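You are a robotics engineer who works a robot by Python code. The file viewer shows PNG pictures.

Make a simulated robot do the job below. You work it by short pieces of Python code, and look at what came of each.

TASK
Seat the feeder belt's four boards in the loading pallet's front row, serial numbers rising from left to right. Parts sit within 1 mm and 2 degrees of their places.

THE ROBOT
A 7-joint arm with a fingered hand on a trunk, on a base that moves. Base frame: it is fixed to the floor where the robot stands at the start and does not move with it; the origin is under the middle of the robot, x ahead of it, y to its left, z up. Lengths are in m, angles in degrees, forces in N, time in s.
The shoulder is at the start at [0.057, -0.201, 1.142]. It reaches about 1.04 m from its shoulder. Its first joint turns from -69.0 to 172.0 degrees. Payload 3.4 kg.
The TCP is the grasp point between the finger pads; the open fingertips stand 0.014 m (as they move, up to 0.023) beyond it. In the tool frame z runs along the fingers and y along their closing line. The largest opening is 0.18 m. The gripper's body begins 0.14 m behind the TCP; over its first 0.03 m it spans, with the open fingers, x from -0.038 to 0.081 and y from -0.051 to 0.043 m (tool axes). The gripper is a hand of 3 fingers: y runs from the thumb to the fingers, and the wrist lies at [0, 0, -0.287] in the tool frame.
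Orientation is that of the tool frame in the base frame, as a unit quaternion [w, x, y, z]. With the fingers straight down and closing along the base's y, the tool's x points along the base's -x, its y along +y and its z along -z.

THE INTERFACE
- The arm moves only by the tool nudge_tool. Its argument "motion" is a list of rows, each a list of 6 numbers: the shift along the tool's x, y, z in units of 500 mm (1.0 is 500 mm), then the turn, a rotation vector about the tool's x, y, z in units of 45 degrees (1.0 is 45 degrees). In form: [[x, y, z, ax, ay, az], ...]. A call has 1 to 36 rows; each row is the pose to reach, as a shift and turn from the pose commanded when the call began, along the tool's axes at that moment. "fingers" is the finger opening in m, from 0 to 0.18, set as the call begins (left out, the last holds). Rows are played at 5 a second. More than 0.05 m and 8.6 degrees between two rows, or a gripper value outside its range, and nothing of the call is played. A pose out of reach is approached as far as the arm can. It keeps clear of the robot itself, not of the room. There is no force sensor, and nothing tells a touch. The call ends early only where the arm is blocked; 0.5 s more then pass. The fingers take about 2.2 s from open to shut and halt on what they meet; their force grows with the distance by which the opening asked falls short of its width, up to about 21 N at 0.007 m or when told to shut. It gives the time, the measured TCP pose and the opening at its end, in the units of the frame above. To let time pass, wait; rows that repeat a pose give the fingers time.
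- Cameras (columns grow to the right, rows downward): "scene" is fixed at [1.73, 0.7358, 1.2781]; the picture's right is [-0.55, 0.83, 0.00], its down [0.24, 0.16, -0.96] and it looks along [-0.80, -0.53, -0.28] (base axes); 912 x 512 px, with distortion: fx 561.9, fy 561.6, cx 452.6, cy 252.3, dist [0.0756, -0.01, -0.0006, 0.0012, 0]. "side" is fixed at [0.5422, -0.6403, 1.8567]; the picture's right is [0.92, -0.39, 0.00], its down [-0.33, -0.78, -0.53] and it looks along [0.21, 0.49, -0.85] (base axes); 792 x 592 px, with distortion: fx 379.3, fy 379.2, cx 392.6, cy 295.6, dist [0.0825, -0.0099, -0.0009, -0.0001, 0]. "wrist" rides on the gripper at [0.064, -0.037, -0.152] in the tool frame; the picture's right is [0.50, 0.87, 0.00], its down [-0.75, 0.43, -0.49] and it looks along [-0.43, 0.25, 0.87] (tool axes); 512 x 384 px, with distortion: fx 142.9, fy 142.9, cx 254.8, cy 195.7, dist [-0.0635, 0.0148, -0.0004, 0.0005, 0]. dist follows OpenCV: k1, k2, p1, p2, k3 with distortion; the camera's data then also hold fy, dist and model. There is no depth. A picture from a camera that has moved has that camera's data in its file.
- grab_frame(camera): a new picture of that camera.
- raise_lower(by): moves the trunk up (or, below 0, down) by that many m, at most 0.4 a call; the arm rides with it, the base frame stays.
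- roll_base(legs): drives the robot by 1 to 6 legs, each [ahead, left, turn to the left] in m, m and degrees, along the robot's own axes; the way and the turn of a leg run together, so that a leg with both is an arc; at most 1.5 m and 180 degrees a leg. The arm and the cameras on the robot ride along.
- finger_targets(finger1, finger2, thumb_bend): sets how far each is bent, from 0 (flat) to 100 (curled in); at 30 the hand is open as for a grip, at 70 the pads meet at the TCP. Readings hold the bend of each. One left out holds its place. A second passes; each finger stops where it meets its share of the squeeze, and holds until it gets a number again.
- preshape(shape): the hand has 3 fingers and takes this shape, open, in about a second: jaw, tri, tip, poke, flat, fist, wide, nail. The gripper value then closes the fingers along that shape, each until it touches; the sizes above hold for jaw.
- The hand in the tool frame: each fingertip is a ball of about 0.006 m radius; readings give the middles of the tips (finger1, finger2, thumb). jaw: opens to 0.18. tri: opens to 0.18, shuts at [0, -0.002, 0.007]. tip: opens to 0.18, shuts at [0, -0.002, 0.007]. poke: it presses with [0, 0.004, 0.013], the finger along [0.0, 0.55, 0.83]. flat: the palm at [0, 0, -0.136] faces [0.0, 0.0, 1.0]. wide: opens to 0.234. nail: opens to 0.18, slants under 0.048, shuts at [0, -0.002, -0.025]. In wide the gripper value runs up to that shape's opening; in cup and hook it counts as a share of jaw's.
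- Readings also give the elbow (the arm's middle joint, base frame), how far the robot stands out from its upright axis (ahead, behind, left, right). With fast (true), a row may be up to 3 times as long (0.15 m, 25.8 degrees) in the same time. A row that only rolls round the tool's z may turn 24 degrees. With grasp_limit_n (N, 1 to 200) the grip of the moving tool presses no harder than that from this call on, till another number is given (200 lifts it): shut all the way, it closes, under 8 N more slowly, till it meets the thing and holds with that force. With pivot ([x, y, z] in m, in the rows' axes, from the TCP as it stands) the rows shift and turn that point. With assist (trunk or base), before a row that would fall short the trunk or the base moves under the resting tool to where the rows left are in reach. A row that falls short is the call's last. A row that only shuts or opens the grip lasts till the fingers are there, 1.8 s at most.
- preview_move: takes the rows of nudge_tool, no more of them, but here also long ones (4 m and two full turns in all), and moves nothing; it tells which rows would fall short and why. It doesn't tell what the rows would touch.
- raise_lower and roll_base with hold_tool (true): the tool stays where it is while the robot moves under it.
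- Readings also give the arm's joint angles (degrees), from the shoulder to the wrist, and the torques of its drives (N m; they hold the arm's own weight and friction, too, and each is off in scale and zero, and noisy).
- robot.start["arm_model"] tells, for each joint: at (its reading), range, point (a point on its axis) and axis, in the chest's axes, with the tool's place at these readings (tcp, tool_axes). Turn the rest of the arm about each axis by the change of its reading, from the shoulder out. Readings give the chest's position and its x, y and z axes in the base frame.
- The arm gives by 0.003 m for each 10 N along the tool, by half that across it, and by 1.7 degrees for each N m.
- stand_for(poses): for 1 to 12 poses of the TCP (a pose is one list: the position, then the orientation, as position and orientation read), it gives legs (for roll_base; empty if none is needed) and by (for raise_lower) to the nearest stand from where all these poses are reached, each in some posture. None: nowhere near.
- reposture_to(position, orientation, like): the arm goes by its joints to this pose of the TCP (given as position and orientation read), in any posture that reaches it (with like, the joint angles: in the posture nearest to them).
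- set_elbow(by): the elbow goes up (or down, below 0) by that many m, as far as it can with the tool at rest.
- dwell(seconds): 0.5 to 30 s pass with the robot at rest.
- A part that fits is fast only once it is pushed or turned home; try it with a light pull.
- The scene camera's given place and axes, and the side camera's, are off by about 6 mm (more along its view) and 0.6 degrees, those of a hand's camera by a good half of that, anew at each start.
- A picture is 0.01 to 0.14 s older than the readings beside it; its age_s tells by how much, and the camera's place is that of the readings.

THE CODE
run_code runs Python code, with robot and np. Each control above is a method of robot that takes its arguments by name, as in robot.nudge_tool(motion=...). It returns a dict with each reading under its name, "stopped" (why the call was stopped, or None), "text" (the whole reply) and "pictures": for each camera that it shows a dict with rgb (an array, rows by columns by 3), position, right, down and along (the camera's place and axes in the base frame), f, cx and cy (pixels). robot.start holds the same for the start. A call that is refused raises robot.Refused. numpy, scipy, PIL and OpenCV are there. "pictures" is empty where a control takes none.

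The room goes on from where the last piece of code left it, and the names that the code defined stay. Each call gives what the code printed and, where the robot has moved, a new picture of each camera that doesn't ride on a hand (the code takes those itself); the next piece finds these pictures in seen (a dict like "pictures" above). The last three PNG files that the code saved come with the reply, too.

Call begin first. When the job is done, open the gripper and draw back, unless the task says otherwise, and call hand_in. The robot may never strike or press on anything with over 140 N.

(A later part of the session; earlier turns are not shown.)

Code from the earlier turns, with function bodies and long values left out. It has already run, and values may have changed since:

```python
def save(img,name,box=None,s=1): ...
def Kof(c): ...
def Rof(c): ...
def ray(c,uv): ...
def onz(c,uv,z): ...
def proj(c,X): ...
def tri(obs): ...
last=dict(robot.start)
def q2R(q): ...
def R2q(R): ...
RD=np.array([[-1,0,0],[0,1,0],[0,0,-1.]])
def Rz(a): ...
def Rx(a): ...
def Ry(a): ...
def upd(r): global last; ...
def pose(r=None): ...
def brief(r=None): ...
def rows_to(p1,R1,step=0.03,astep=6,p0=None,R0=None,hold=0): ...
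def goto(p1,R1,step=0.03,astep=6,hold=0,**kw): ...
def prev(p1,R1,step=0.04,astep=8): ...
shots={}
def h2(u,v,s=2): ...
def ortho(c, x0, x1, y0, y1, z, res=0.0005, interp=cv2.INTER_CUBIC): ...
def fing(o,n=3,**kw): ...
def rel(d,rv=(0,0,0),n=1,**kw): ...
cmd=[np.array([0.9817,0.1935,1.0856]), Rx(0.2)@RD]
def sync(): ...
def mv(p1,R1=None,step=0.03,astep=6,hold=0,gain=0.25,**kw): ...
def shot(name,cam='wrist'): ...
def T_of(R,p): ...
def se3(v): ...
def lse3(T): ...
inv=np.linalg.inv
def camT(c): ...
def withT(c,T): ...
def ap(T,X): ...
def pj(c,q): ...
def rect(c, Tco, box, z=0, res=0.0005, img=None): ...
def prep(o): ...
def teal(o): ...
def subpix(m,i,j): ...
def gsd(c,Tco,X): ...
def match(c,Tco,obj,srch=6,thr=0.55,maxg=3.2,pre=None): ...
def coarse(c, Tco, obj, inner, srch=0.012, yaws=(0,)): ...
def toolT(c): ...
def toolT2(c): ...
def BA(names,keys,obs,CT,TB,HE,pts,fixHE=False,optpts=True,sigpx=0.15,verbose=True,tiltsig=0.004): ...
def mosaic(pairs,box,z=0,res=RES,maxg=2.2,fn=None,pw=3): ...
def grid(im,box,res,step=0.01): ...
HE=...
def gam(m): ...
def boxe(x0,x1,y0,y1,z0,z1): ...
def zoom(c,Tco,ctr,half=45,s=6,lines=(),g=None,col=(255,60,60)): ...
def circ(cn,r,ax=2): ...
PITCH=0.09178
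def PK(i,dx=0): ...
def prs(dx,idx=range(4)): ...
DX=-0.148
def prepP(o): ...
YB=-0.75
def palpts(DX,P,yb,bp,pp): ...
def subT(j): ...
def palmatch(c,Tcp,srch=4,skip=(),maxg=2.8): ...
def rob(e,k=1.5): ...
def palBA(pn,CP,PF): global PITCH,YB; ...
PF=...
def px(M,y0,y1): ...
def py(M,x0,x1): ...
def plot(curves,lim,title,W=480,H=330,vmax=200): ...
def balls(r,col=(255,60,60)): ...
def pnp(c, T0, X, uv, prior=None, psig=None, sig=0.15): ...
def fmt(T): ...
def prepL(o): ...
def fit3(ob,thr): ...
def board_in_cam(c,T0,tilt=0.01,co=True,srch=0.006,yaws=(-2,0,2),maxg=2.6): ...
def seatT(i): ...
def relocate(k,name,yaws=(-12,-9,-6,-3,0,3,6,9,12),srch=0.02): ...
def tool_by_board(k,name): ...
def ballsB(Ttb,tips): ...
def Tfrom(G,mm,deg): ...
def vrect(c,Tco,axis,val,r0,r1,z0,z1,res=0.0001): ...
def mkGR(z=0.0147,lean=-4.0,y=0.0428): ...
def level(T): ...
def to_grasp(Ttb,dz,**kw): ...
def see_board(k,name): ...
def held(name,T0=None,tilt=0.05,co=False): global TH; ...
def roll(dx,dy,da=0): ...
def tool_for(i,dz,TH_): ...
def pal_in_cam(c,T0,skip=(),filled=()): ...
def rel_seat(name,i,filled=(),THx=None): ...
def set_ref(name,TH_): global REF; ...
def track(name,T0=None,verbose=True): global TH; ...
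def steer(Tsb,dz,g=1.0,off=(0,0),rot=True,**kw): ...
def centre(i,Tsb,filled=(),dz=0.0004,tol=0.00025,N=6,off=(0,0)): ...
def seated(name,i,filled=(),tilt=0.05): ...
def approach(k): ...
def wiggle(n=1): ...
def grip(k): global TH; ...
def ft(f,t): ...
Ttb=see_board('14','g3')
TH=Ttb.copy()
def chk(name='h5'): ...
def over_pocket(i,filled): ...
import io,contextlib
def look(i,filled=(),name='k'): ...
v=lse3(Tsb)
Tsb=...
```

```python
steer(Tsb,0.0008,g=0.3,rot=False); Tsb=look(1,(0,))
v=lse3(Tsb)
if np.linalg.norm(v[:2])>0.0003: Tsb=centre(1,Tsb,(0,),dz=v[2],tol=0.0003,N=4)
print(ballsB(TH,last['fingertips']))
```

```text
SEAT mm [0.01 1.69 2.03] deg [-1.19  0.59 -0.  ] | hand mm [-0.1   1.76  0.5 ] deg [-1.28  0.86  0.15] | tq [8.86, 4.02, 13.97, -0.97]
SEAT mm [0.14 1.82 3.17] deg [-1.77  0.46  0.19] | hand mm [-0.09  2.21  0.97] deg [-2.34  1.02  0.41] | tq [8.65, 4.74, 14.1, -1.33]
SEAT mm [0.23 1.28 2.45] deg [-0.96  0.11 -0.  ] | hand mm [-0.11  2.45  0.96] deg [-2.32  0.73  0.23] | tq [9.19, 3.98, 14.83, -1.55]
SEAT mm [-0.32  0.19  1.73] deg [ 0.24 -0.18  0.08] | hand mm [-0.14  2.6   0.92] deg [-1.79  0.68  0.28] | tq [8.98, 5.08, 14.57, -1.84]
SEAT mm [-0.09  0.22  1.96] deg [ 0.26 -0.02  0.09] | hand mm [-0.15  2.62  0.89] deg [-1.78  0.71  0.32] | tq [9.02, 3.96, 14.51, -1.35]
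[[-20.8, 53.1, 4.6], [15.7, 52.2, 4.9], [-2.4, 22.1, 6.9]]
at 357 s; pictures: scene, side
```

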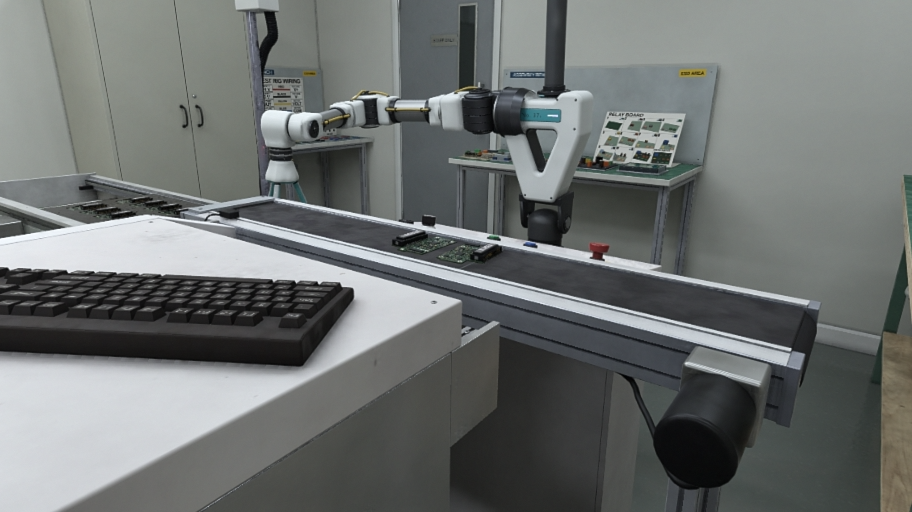

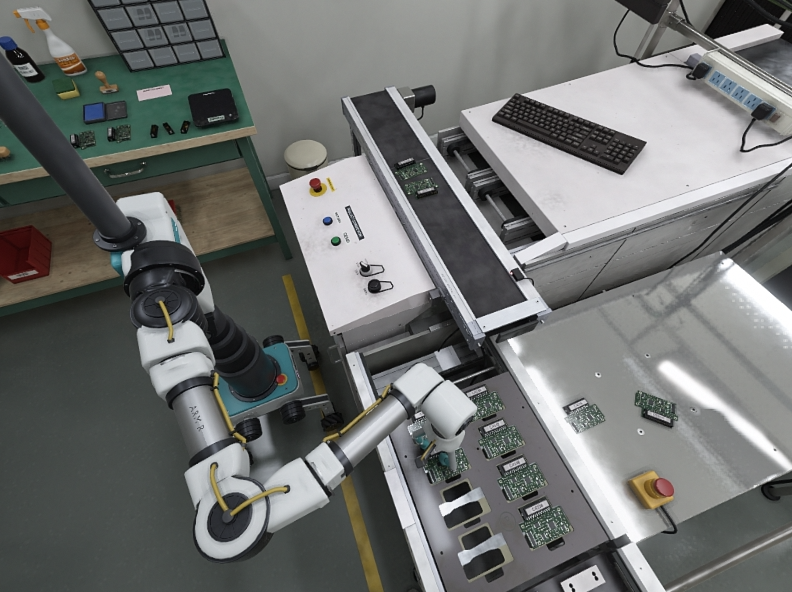

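```python
print(last['bend'],last['fingertips'])
tp=np.array(last['fingertips']); b=70-(np.linalg.norm(tp[:,:2],axis=1)-0.006)/0.00225; print(b)
ft(float(round(b[:2].mean()-2.0,1)),float(round(b[2]-1.8,1))); shot('k'); seated('k',1,(0,))
save(zoom(shots['k'],inv(HE),[0,-0.02,0],70,7),'a.png')
```

```text
[63.0, 63.0, 64.0] [[0.0184, 0.0116, 0.0083], [-0.0182, 0.0111, 0.0085], [-0.0004, -0.0193, 0.0073]]
[62.9994 63.1921 64.087 ]
ft 61.1 62.3 [65.0, 62.0, 62.0] 0.0211 [[0.0147, 0.0103, 0.008], [-0.0204, 0.0142, 0.0076], [0.0001, -0.0229, 0.0071]] None
k pocket 1 n 39 14 BOARD vs SEAT mm [ 0.89 -1.36 -0.11] deg [-0.03 -1.05 -0.16] sd [0.16 0.12 0.68 1.05 0.65 0.19]
at 359 s; pictures: scene, side, a.png
```

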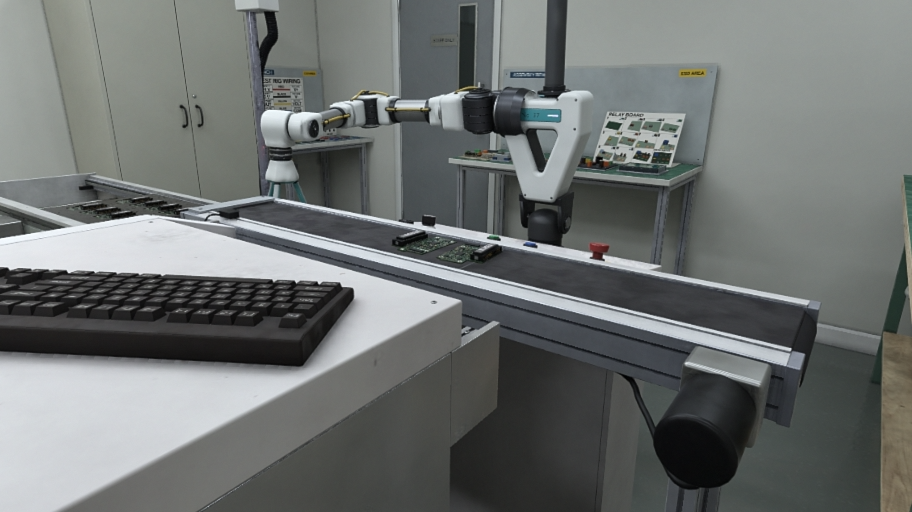

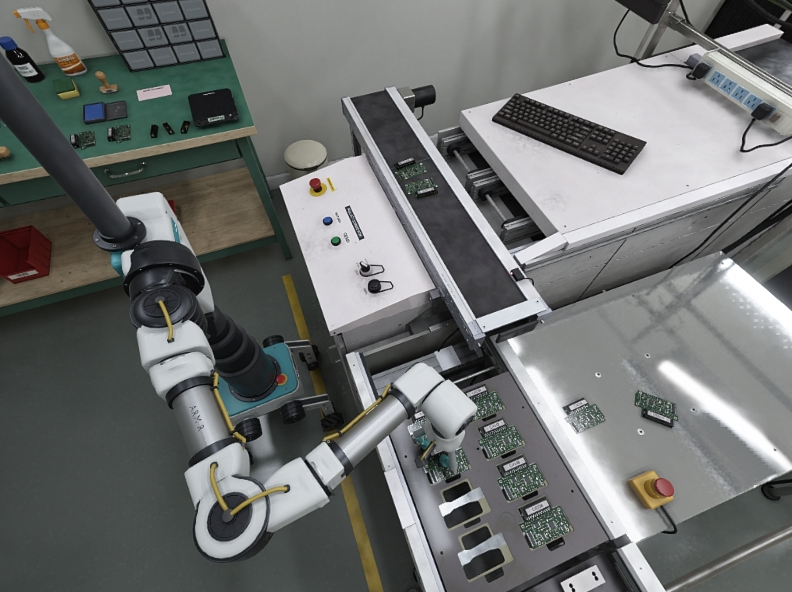

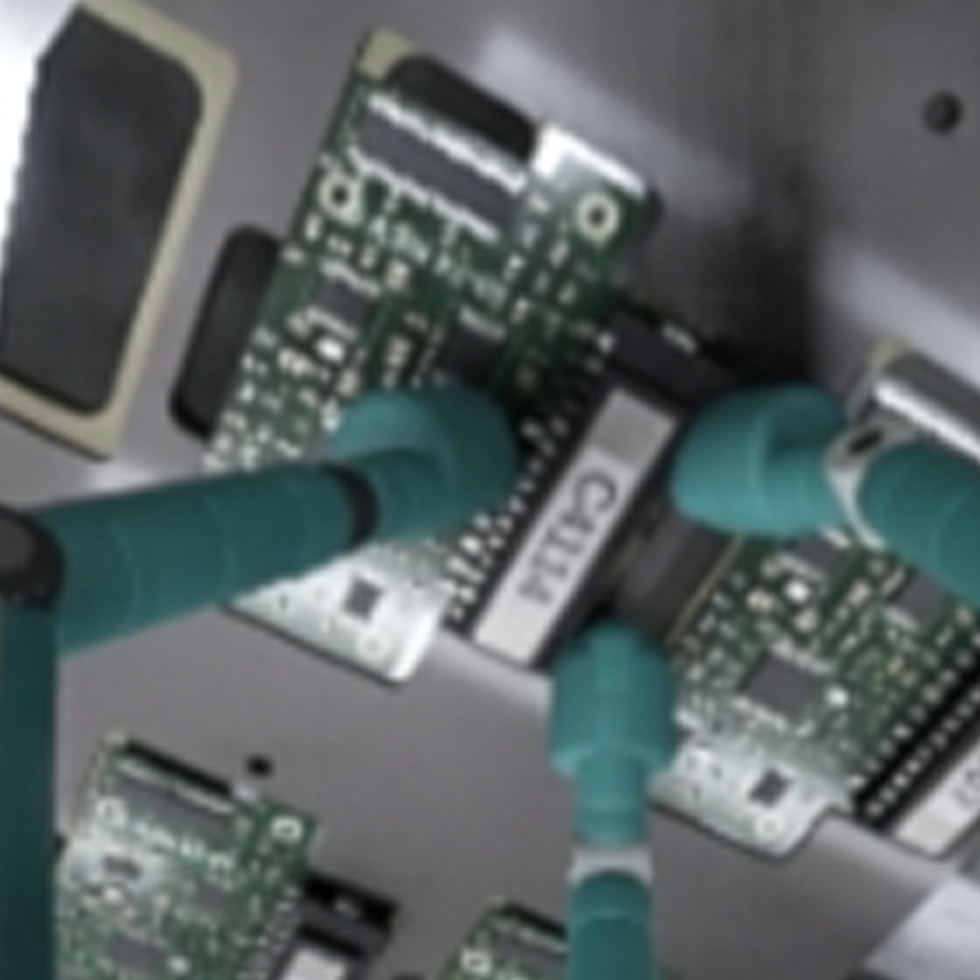

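```python
mv(cmd[0]+[0,0,0.002],step=0.001,hold=3,gain=0,fingers=0.042); print(last['bend'],last['fingertips']); shot('k'); seated('k',1,(0,))
mv(cmd[0]+[0,0,0.02],step=0.008,gain=0)
mv([0.73,-0.52,0.90],RD,fingers=0.14,hold=6); shot('v1'); seated('v1',1,(0,)); seated('v1',0,(1,))
save(zoom(shots['v1'],inv(HE),[0.01,0.0,0.04],100,5),'a.png')
```

```text
[60.0, 61.0, 61.0] [[0.0238, 0.0135, 0.0068], [-0.0239, 0.0144, 0.0065], [-0.0004, -0.0284, 0.0068]]
k pocket 1 n 45 15 BOARD vs SEAT mm [ 1.   -1.3   0.43] deg [ 0.88 -0.95 -0.08] sd [0.14 0.15 0.76 1.06 0.77 0.21]
v1 pocket 1 n 72 39 BOARD vs SEAT mm [ 1.18 -1.08 -0.02] deg [-0.36  0.15 -0.13] sd [0.08 0.04 0.3  0.45 0.32 0.09]
v1 pocket 0 n 72 34 BOARD vs SEAT mm [ 0.12  0.05 -0.18] deg [-0.22  0.12 -0.07] sd [0.11 0.22 0.41 0.41 0.35 0.16]
at 363 s; pictures: scene, side, a.png
```

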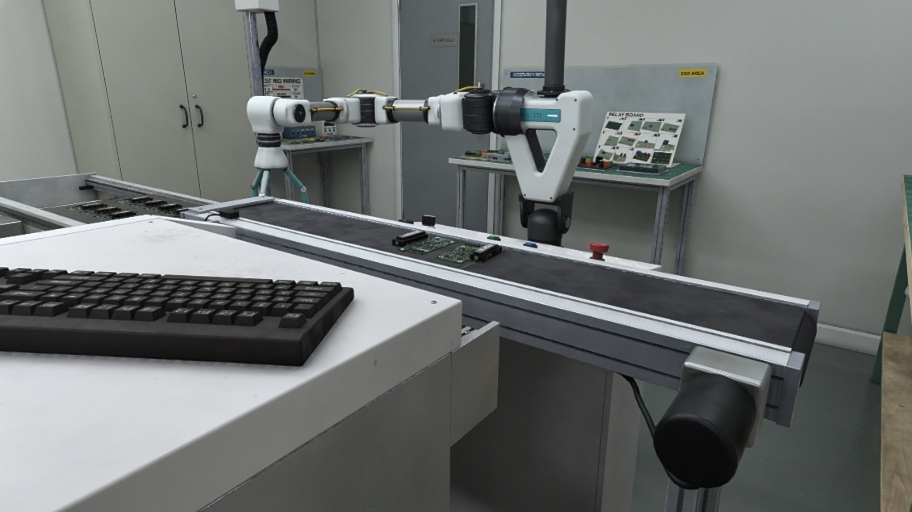

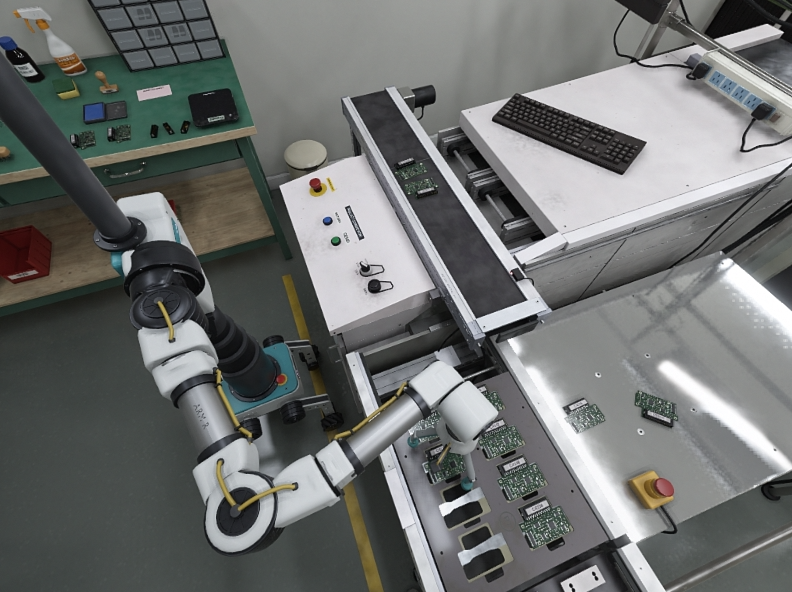

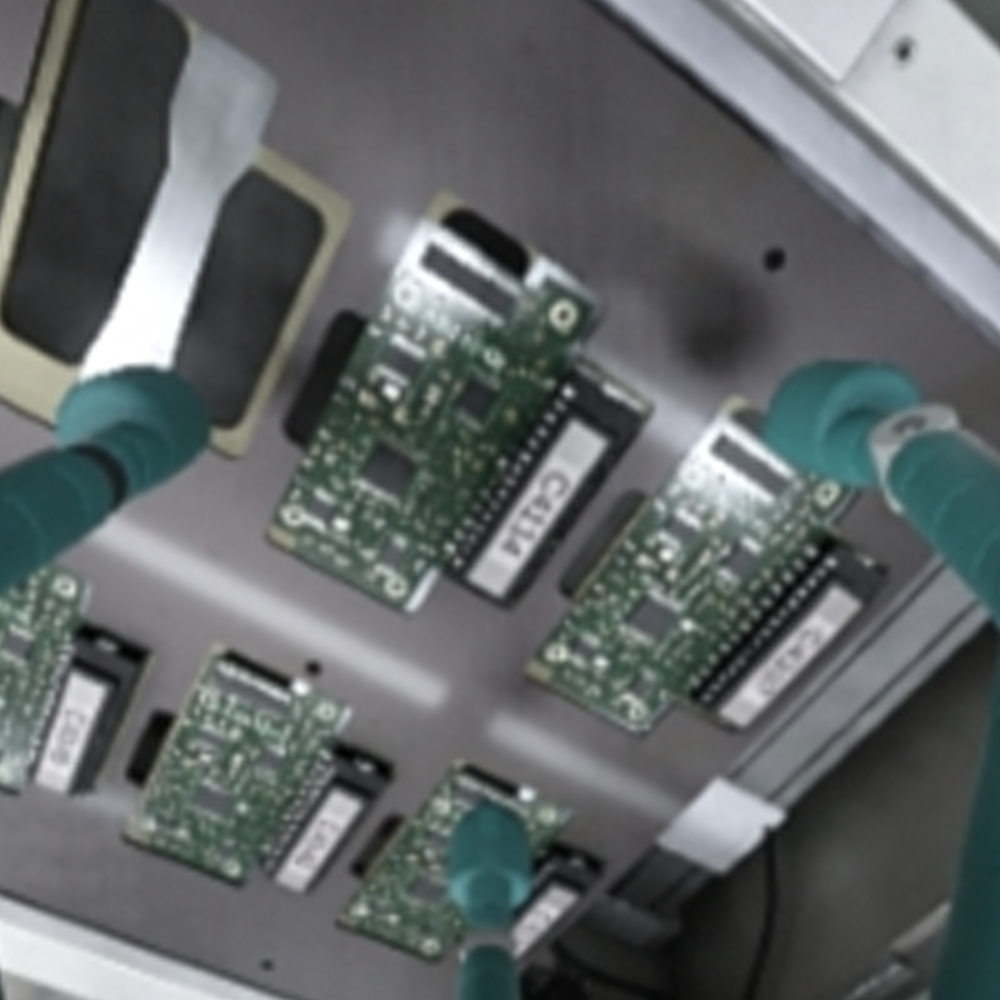

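```python
GRL=mkGR(z=0.0152,lean=0,y=0.0436)
def tool_in_seat(i,filled,name='k'):
    c=shot(name); Tc=toolT2(c)@HE
    T,n,e,sd=pal_in_cam(c,inv(Tc)@PF,skip=(4+i,),filled=filled)
    return inv(T@T_of(Rz(YB),[DX,-PITCH*i,0]))@inv(HE)
def servo_tool(i,filled,G,dz,g=1.0,**kw):
    Tst=tool_in_seat(i,filled); print('tool off',fmt(Tst@inv(G)),last['joint torques'][:4])
    d=lse3(inv(Tst)@T_of(np.eye(3),[0,0,dz])@G); dzv=(inv(Tst)[:3,:3]@[0,0,1]); dn=dzv*(d[:3]@dzv)
    d[:3]=dn+g*(d[:3]-dn); d[3:]*=g
    Tn=T_of(cmd[1],cmd[0])@se3(d); mv(Tn[:3,3],Tn[:3,:3],step=0.005,astep=2,hold=2,gain=0,**kw)
def regrip(i,filled):
    Tg=seatT(i)@GRL
    mv(Tg[:3,3]+[0,0,0.03],Tg[:3,:3],fingers=0.04,hold=8)
    servo_tool(i,filled,GRL,0.009,0.8); servo_tool(i,filled,GRL,0.003,0.6); servo_tool(i,filled,GRL,0.0008,0.5); servo_tool(i,filled,GRL,0.0,0.5)
    Tst=tool_in_seat(i,filled); print('tool off',fmt(Tst@inv(GRL)),last['joint torques'][:4],ballsB(inv(Tst),last['fingertips']))
    seated('k',i,filled)
regrip(1,(0,))
```

```text
tool off mm [-1.1  -0.8  29.67] deg [ 0.16  0.12 -0.17] [9.55, 3.46, 15.6, -1.2]
tool off mm [ 1.63  0.14 10.18] deg [-0.19 -0.23 -0.08] [9.28, 5.46, 15.15, -1.27]
tool off mm [1.15 0.06 3.02] deg [-0.16 -0.26 -0.12] [9.07, 4.89, 15.32, -1.36]
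tool off mm [ 0.34 -0.01  0.8 ] deg [0.27 0.19 0.37] [9.46, 6.01, 15.28, -1.6]
tool off mm [-0.37 -0.07 -0.01] deg [-0.04 -0.1  -0.11] [9.16, 5.4, 15.27, -1.31] [[-25.7, 56.4, 6.8], [18.9, 55.8, 8.5], [-2.8, 17.5, 8.0]]
k pocket 1 n 46 17 BOARD vs SEAT mm [ 1.25 -1.37 -0.14] deg [ 0.   -0.85 -0.3 ] sd [0.11 0.07 0.33 0.55 0.32 0.13]
at 369 s; pictures: scene, side
```

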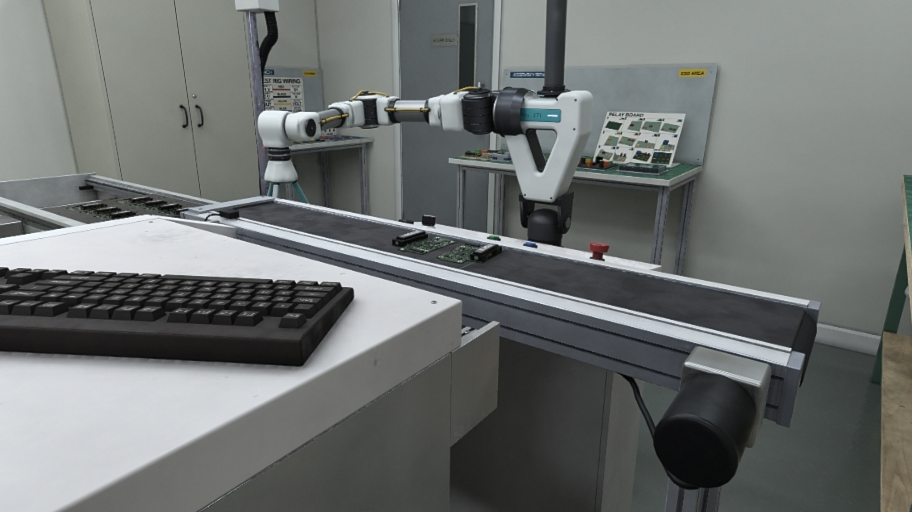

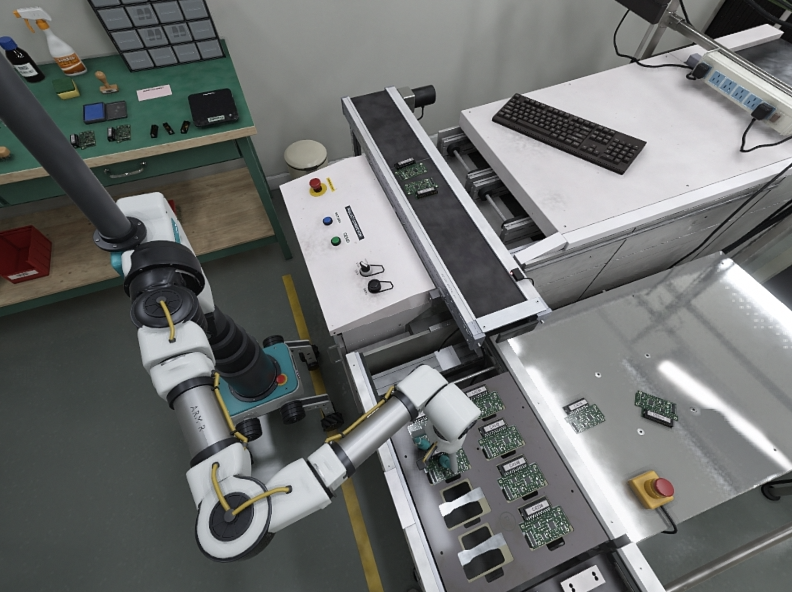

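```python
def ft(f,t):
    r=upd(robot.finger_targets(finger1=f,finger2=f,thumb_bend=t)); print('ft',f,t,r['bend'],r['fingertips'],r['stopped'])
ft(63,62.5); shot('k'); seated('k',1,(0,),tilt=0.004)
ft(64.2,63.5); upd(robot.dwell(seconds=1)); shot('k'); Tsb=seated('k',1,(0,),tilt=0.004)
def ref_here(i,filled):
    global TH
    Tst=tool_in_seat(i,filled,'kref'); Tsb=seated('kref',i,filled,tilt=0.004)
    TH=inv(Tst)@Tsb; set_ref('kref',TH); print(ballsB(TH,last['fingertips'])); return Tsb
Tsb=ref_here(1,(0,))
```

```text
ft 63 62.5 [63.0, 63.0, 62.0] [[0.0193, 0.0107, 0.008], [-0.0189, 0.0109, 0.0071], [-0.0002, -0.0239, 0.0063]] None
k pocket 1 n 51 16 BOARD vs SEAT mm [ 1.16 -1.23 -0.01] deg [ 0.02 -0.16 -0.16] sd [0.11 0.08 0.37 0.22 0.21 0.12]
ft 64.2 63.5 [64.0, 64.0, 63.0] [[0.0169, 0.01, 0.0078], [-0.0177, 0.0098, 0.0068], [0.0004, -0.0227, 0.0074]] None
k pocket 1 n 50 15 BOARD vs SEAT mm [ 1.13 -0.29 -0.44] deg [ 0.02 -0.07 -0.29] sd [0.11 0.08 0.39 0.22 0.22 0.14]
kref pocket 1 n 51 15 BOARD vs SEAT mm [ 1.11 -0.27 -0.38] deg [ 0.02 -0.07 -0.29] sd [0.11 0.08 0.39 0.22 0.22 0.14]
[[-21.5, 53.7, 7.8], [13.1, 53.6, 8.8], [-4.9, 21.0, 8.2]]
at 372 s; pictures: scene, side
```

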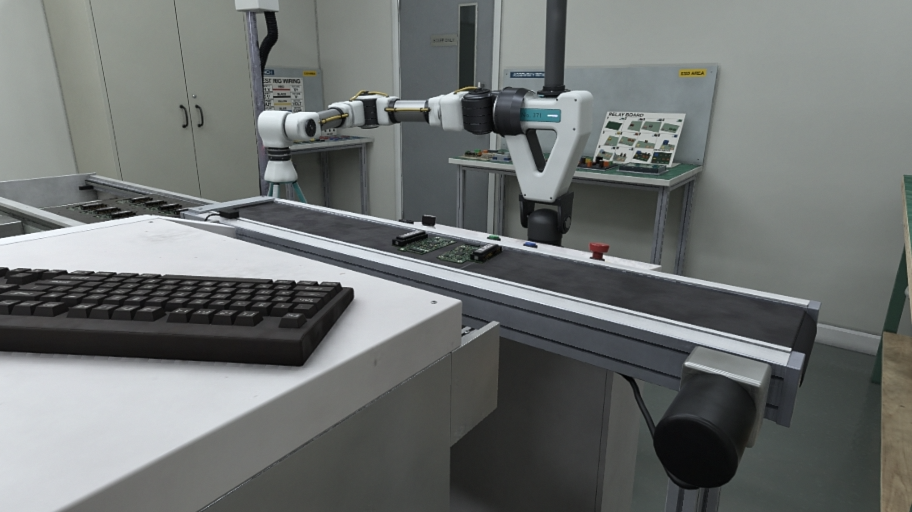

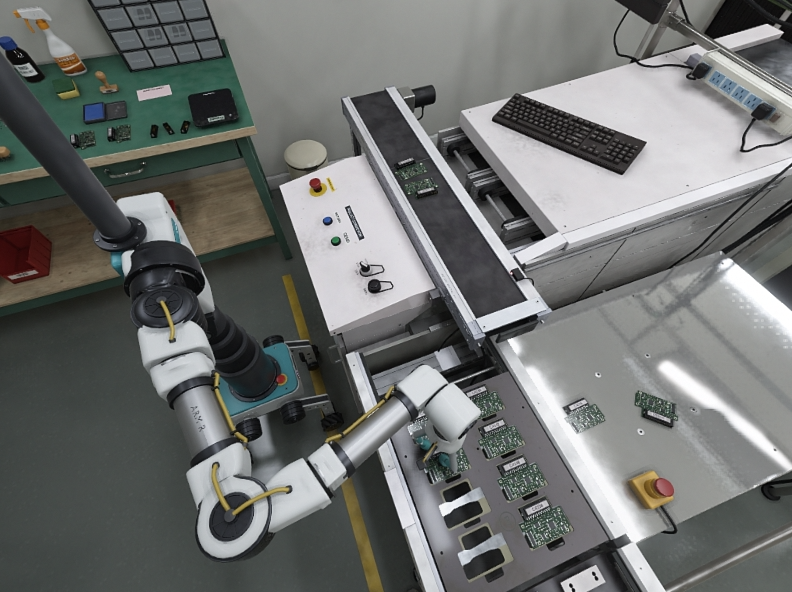

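```python
def slide(i,filled,Tsb,off=(0,0),tol=0.00022,N=7,g=0.6,dz=0):
    for it in range(N):
        v=lse3(Tsb); e=np.array(off)-v[:2]
        if np.linalg.norm(e)<tol: break
        d=seatT(i)[:3,:3]@np.r_[g*e,dz if it==0 else 0]
        mv(cmd[0]+d,hold=3,gain=0); Tsb=look(i,filled)
    return Tsb
Tsb=slide(1,(0,),Tsb,off=(0,-0.0001),dz=0.0002)
```

```text
SEAT mm [ 1.25  0.96 -0.26] deg [0.02 0.13 0.01] | hand mm [ 0.19  0.76 -0.16] deg [0.   0.2  0.31] | tq [9.56, 5.38, 15.7, -1.53]
SEAT mm [-0.33  1.25  0.79] deg [-1.1  -0.21  0.39] | hand mm [0.35 1.19 1.36] deg [-1.12 -0.13  0.68] | tq [9.15, 5.2, 15.61, -1.36]
SEAT mm [0.34 1.1  1.48] deg [-1.43 -0.15  0.72] | hand mm [0.56 1.33 1.89] deg [-1.43 -0.11  1.  ] | tq [9.66, 5.2, 15.65, -1.26]
SEAT mm [0.07 0.25 1.84] deg [-1.38 -0.15  0.7 ] | hand mm [0.57 1.35 1.87] deg [-1.41 -0.1   1.  ] | tq [9.59, 5.78, 15.79, -1.29]
SEAT mm [0.09 0.21 1.73] deg [-1.38 -0.16  0.69] | hand mm [0.58 1.35 1.84] deg [-1.4  -0.11  1.01] | tq [9.61, 5.17, 15.63, -1.21]
SEAT mm [ 0.49 -0.01  0.98] deg [-1.31 -0.24  0.73] | hand mm [0.62 1.36 1.74] deg [-1.34 -0.21  1.02] | tq [9.8, 4.97, 15.74, -1.28]
SEAT mm [ 0.47 -0.01  1.09] deg [-1.32 -0.18  0.78] | hand mm [0.58 1.35 1.87] deg [-1.34 -0.12  1.05] | tq [9.68, 5.57, 15.81, -1.45]
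at 379 s; pictures: scene, side
```

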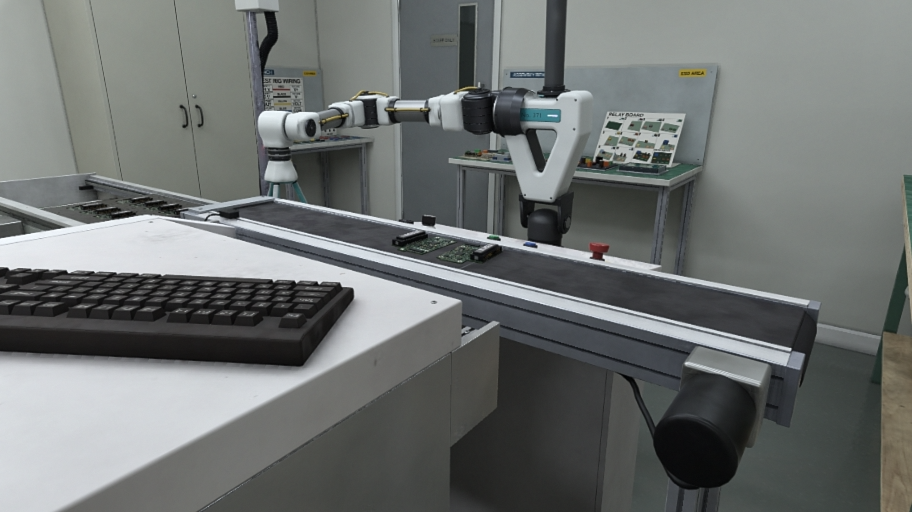

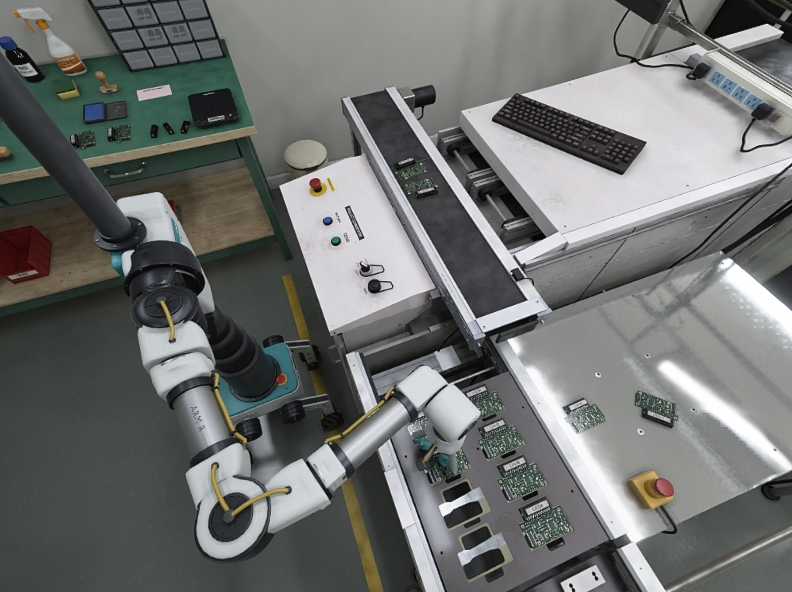

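```python
def trim(i,filled,Tsb,off=(0,0),tol=0.00025,ytol=0.3,N=6,g=0.5):
    for it in range(N):
        v=lse3(Tsb); e=np.array(off)-v[:2]
        if np.linalg.norm(e)<tol and abs(np.degrees(v[5]))<ytol: break
        Tb=T_of(cmd[1],cmd[0])@TH; c0=Tb[:3,3]; Rr=Rz(-g*np.degrees(v[5]))
        p=c0+Rr@(cmd[0]-c0)+seatT(i)[:3,:3]@np.r_[g*e,0]
        mv(p,Rr@cmd[1],hold=3,gain=0); Tsb=look(i,filled)
    return Tsb
Tsb=trim(1,(0,),Tsb,off=(0,-0.0001)); print(last['bend'],ballsB(TH,last['fingertips']))
```

```text
SEAT mm [-0.37 -0.14  1.06] deg [-1.37 -0.31  0.72] | hand mm [0.64 1.35 1.73] deg [-1.37 -0.23  1.  ] | tq [9.39, 5.51, 15.88, -1.22]
SEAT mm [-0.36 -0.53  1.16] deg [-1.37 -0.27  0.24] | hand mm [0.63 1.35 1.74] deg [-1.42 -0.18  1.  ] | tq [9.69, 4.91, 15.84, -1.23]
SEAT mm [ 0.14 -0.68  0.69] deg [-1.17 -0.2   0.28] | hand mm [0.64 1.39 1.73] deg [-1.28 -0.19  1.05] | tq [9.8, 5.28, 15.86, -1.06]
SEAT mm [ 0.12 -0.57  0.88] deg [-1.18 -0.12 -0.23] | hand mm [0.62 1.36 1.71] deg [-1.33 -0.11  1.04] | tq [9.73, 4.94, 15.54, -1.35]
SEAT mm [0.14 0.01 0.99] deg [-1.19 -0.1  -0.21] | hand mm [0.62 1.37 1.7 ] deg [-1.33 -0.11  1.05] | tq [9.76, 6.17, 15.68, -1.28]
[64.0, 64.0, 62.0] [[-22.7, 53.7, 7.5], [12.6, 53.1, 7.8], [-4.3, 21.8, 8.9]]
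at 383 s; pictures: scene, side
```

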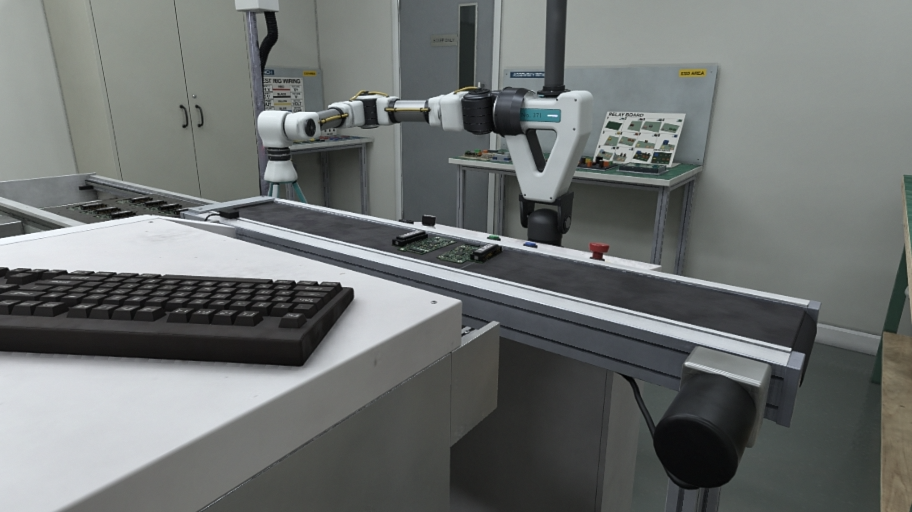

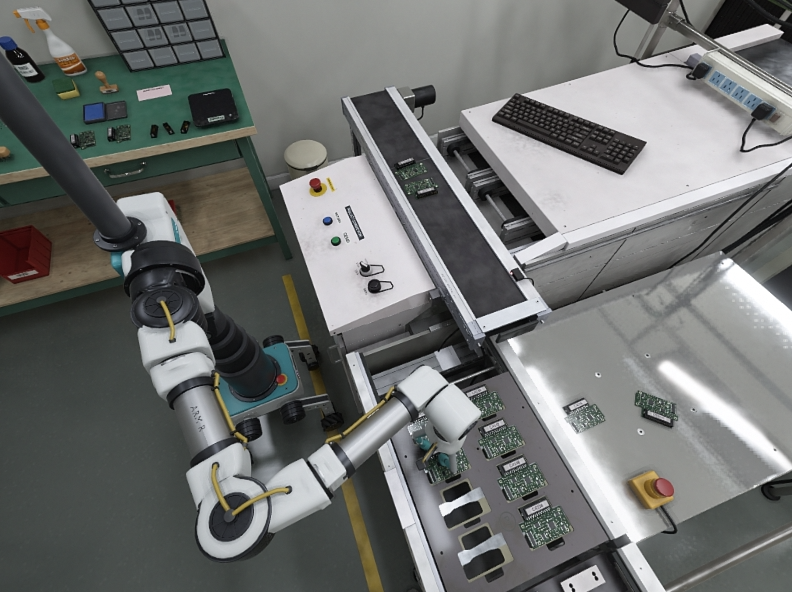

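```python
fing(0.042,5); print(last['bend'],last['fingertips']); shot('k'); seated('k',1,(0,))
mv(cmd[0]+[0,0,0.004],step=0.002,gain=0)
mv(cmd[0]+[0,0,0.02],step=0.008,gain=0)
mv([0.73,-0.52,0.90],RD,fingers=0.14,hold=6); shot('v1'); seated('v1',1,(0,)); seated('v1',0,(1,))
save(zoom(shots['v1'],inv(HE),[0.01,0.0,0.04],100,5),'a.png')
```

```text
[61.0, 61.0, 61.0] [[0.0228, 0.0145, 0.008], [-0.0227, 0.0146, 0.0069], [-0.0003, -0.0265, 0.0071]]
k pocket 1 n 46 13 BOARD vs SEAT mm [ 0.03 -0.12 -0.95] deg [ 0.07 -0.6  -0.43] sd [0.15 0.16 0.89 1.29 1.03 0.28]
v1 pocket 1 n 69 39 BOARD vs SEAT mm [-0.09  0.2  -0.25] deg [-0.17  0.06 -0.49] sd [0.08 0.04 0.31 0.48 0.34 0.09]
v1 pocket 0 n 69 34 BOARD vs SEAT mm [-0.   -0.06 -0.06] deg [ 0.06  0.14 -0.02] sd [0.1  0.2  0.4  0.42 0.35 0.16]
at 389 s; pictures: scene, side, a.png
```

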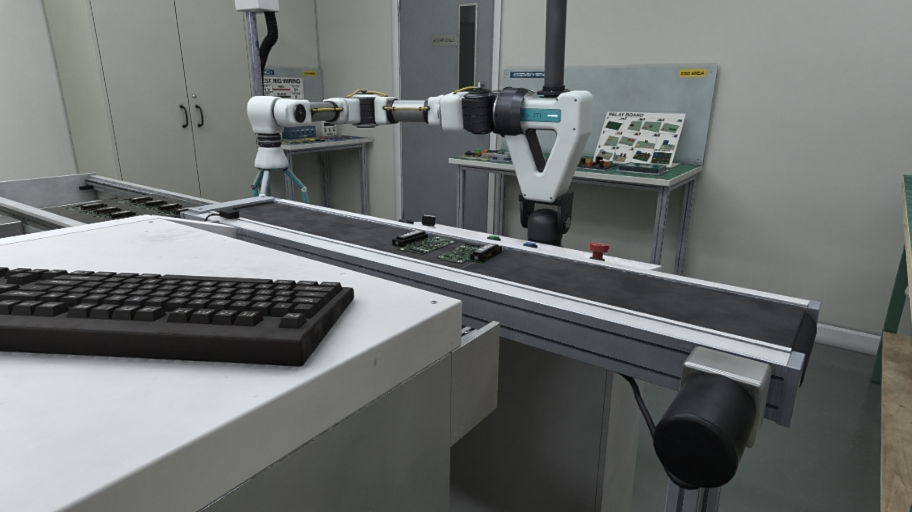

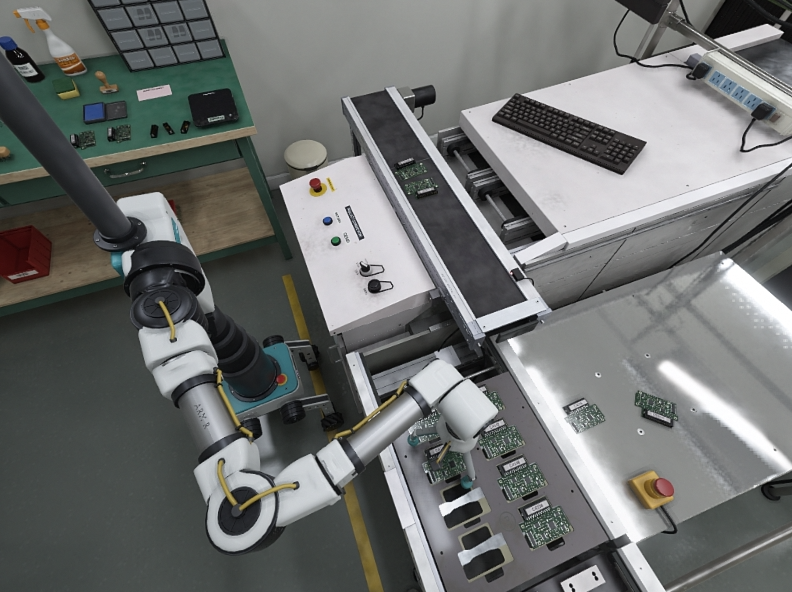

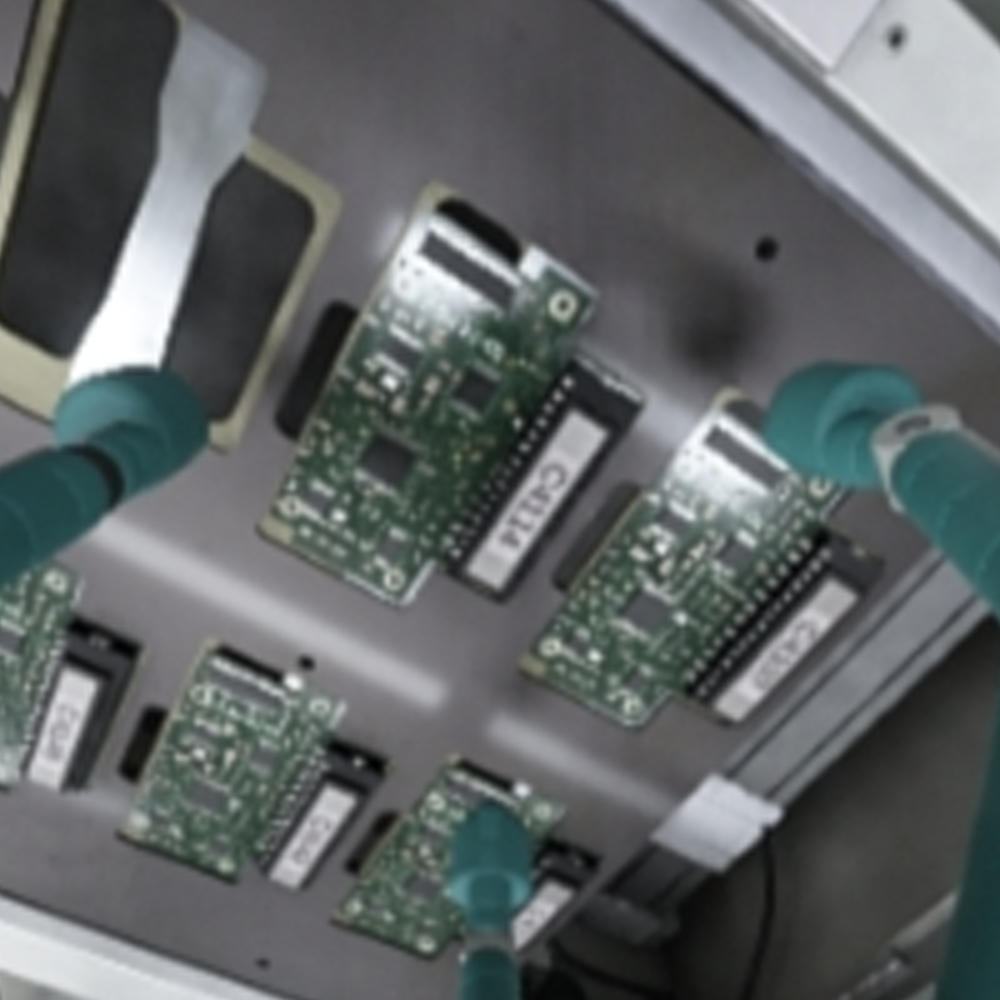

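```python
GR=mkGR(z=0.0147,lean=-2.7,y=0.0438)
def roll(dx,dy,da=0):
    r=upd(robot.roll_base(legs=[[dx,dy,da]])); 
    if r['stopped']: print('STOP',r['stopped'])
    upd(robot.dwell(seconds=1.0))
    upd(robot.nudge_tool(motion=[[0,0,0,0,0,0]]*4)); sync(); print('base',last['robot x, y, heading'],'tcp',last['position'],'chest',last['chest position'])
mv([0.76,-0.45,1.09],RD,fingers=0.06)
mv([0.90,-0.10,1.10],RD)
roll(0,0.2)
r=mv([0.97,0.14,1.09],Rz(-92)@RD,astep=8); brief()
r=mv([0.985,0.145,1.08],Rz(-183)@RD,astep=8); brief()
assert not r.get('bad')
Ttb=approach('21'); brief()
save(zoom(shots['g4'],inv(HE),[0,0,0],70,6),'a.png')
```

```text
base [0.2501, 0.2698, -0.3] tcp [0.9015, 0.1024, 1.0997] chest [0.2759, 0.2677, 1.193]
t 401.9 p [0.9706 0.1384 1.0907] rot [ -0.33   0.16 -91.95] open 0.0593 stop None elbow [0.6584, -0.0251, 1.2602] J [104.0, 18.5, -76.2, 62.1, 90.6, -109.4, 46.4]
t 404.8 p [0.9829 0.1457 1.0793] rot [ -0.12   0.11 177.14] open 0.0593 stop None elbow [0.6618, -0.0046, 1.2494] J [101.6, 15.6, -72.7, 57.8, 85.5, -109.9, 135.2]
g1 n 18 e 0.11 board mm [ 988.96  189.81 1011.93] deg [ -0.02   0.   175.93] | tool off mm [-0.18  1.95 38.16] deg [0.06 0.07 0.25] balls [[-27.6, 59.2, 43.8], [21.9, 59.3, 44.1], [-2.9, 17.9, 46.5]]
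g2 n 20 e 0.09 board mm [ 989.04  189.79 1011.25] deg [ -0.04  -0.04 176.01] | tool off mm [ 0.07 -0.35  8.8 ] deg [ 0.    0.03 -0.28] balls [[-26.8, 57.1, 14.3], [22.7, 56.8, 14.7], [-2.6, 15.6, 17.2]]
g3 n 17 e 0.06 board mm [ 988.99  189.87 1011.21] deg [ -0.03   0.01 175.95] | tool off mm [0.87 0.37 2.24] deg [-0.03  0.02  0.23] balls [[-26.6, 57.6, 7.7], [22.9, 57.7, 8.1], [-1.9, 16.3, 10.6]]
g4 n 19 e 0.06 board mm [ 989.38  189.74 1010.85] deg [ -0.08  -0.01 175.84] | tool off mm [ 0.29 -0.19  0.67] deg [ 0.02 -0.02  0.25] balls [[-27.2, 57.0, 6.2], [22.3, 57.2, 6.6], [-2.5, 15.7, 9.0]]
torque change [ 0.06  0.1   0.1  -0.06 -0.02  0.08  0.04]
t 409.4 p [0.9893 0.1454 1.0256] rot [ -2.64   0.04 176.9 ] open 0.0447 stop None elbow [0.6643, -0.0207, 1.2253] J [97.2, 18.4, -74.8, 61.2, 86.5, -103.7, 135.8]
at 409 s; pictures: scene, side, a.png
```

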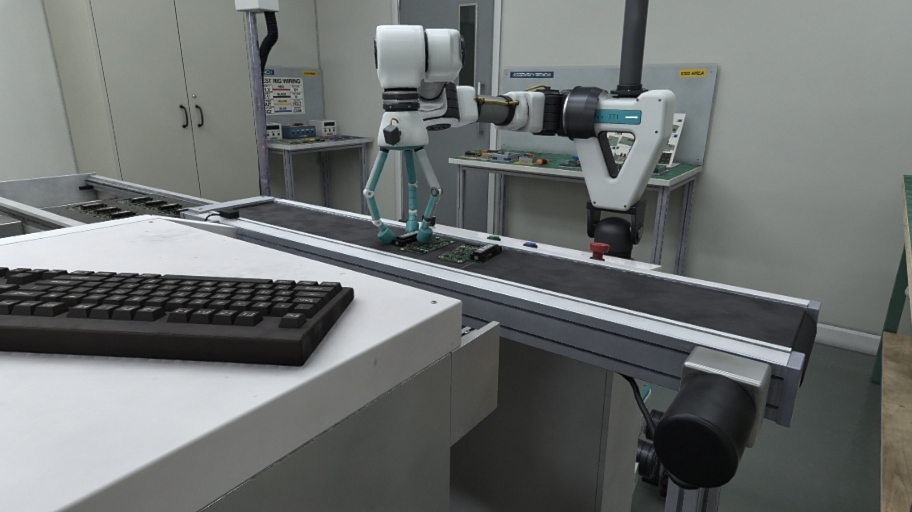

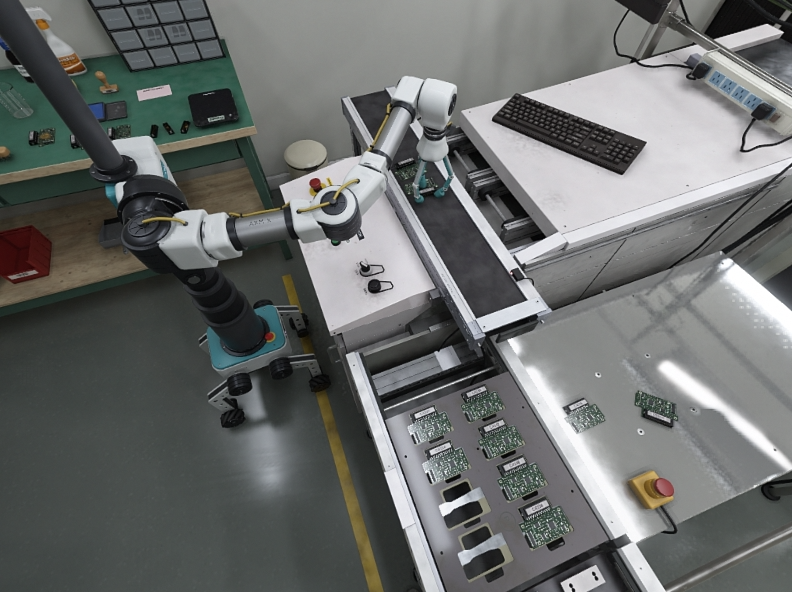

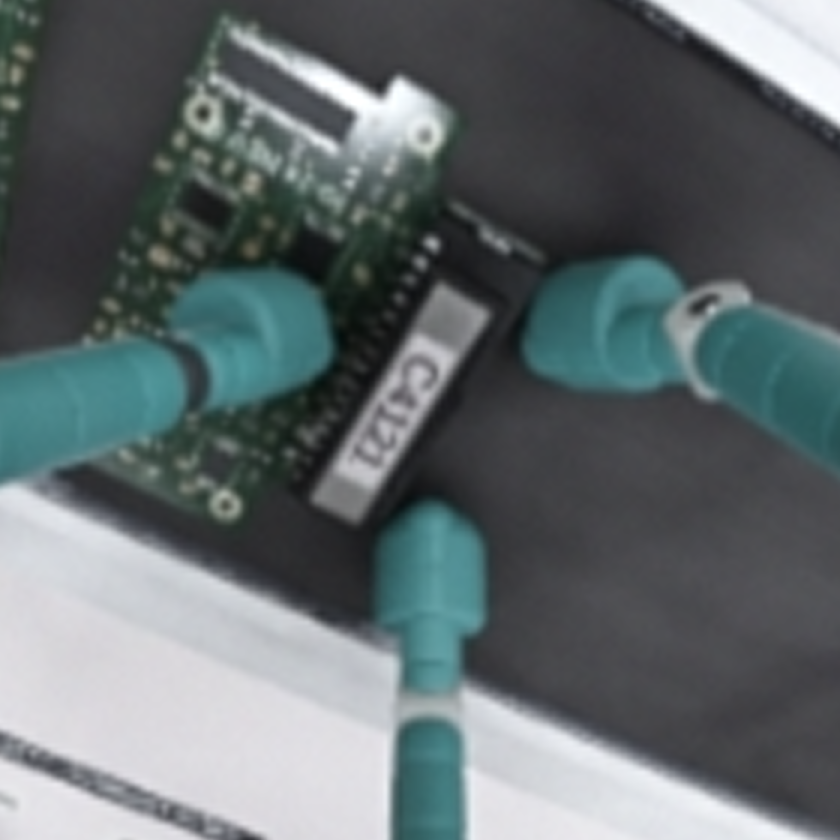

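```python
def grip(k,Ttb):
    global TH
    for it in range(2):
        if (inv(Ttb)@inv(GR))[2,3]>0.0003:
            to_grasp(Ttb,0.0,hold=2); Ttb=see_board(k,'g4')
    fing(0.038,4)
    ft(63,62.5); Ttb=see_board(k,'g5')
    ft(65,64); upd(robot.dwell(seconds=1.5)); Ttb=see_board(k,'g5')
    TH=Ttb.copy(); held('h0')
    for dz in (0.004,0.004):
        mv(cmd[0]+[0,0,dz],step=0.002,hold=2,gain=0); held('h1')
    wiggle(2); print(last['bend'])
grip('21',Ttb)
```

```text
g4 n 19 e 0.09 board mm [ 988.87  190.   1011.58] deg [  0.02  -0.05 175.96] | tool off mm [-0.75  0.32 -0.37] deg [-0.09 -0.09 -0.28] balls [[-27.7, 57.8, 5.0], [21.8, 57.5, 5.5], [-3.4, 16.3, 8.0]]
ft 63 62.5 [63.0, 63.0, 59.0] [[0.0193, 0.0107, 0.0069], [-0.019, 0.011, 0.0066], [-0.0003, -0.028, 0.006]] None
g5 n 18 e 0.05 board mm [ 988.62  189.42 1011.86] deg [  0.01   0.01 175.96] | tool off mm [-0.75 -0.29 -0.92] deg [-0.13 -0.1  -0.28] balls [[-22.8, 54.3, 5.2], [15.5, 54.4, 5.5], [-3.4, 15.6, 8.0]]
ft 65 64 [66.0, 66.0, 62.0] [[0.0156, 0.0072, 0.0068], [-0.0153, 0.0066, 0.0053], [0.0002, -0.0235, 0.0071]] None
g5 n 16 e 0.08 board mm [ 989.6   192.39 1011.83] deg [  0.07   0.04 174.4 ] | tool off mm [-0.    2.57 -0.73] deg [-0.14 -0.05  1.28] balls [[-18.4, 52.5, 5.3], [10.4, 52.7, 5.9], [-3.9, 22.5, 6.4]]
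h0 n 16 e 0.09 in hand mm [ 0.05 -2.61  0.46] deg [ 0.13 -0.42 -1.23] open 0.0191 balls [[-18.4, 52.6, 5.7], [10.4, 52.7, 6.1], [-4.0, 22.5, 6.7]]
h1 n 16 e 0.09 in hand mm [ 0.03 -2.62  0.66] deg [ 0.05 -0.46 -1.19] open 0.019 balls [[-17.8, 52.5, 6.3], [10.5, 52.7, 6.0], [-3.9, 22.5, 6.5]]
h1 n 16 e 0.09 in hand mm [ 0.04 -2.63  0.62] deg [ 0.06 -0.42 -1.18] open 0.019 balls [[-17.8, 52.5, 6.3], [10.5, 52.7, 6.0], [-3.9, 22.5, 6.6]]
h2 n 16 e 0.09 in hand mm [ 0.03 -2.64  0.66] deg [-0.01 -0.37 -1.22] open 0.019 balls [[-17.9, 52.5, 6.3], [10.4, 52.8, 6.0], [-3.9, 22.5, 6.5]]
h2 n 16 e 0.08 in hand mm [ 0.01 -2.65  0.69] deg [-0.02 -0.35 -1.23] open 0.019 balls [[-17.9, 52.5, 6.3], [10.5, 51.7, 7.2], [-3.9, 22.5, 6.5]]
[66.0, 66.0, 62.0]
at 430 s; pictures: scene, side
```

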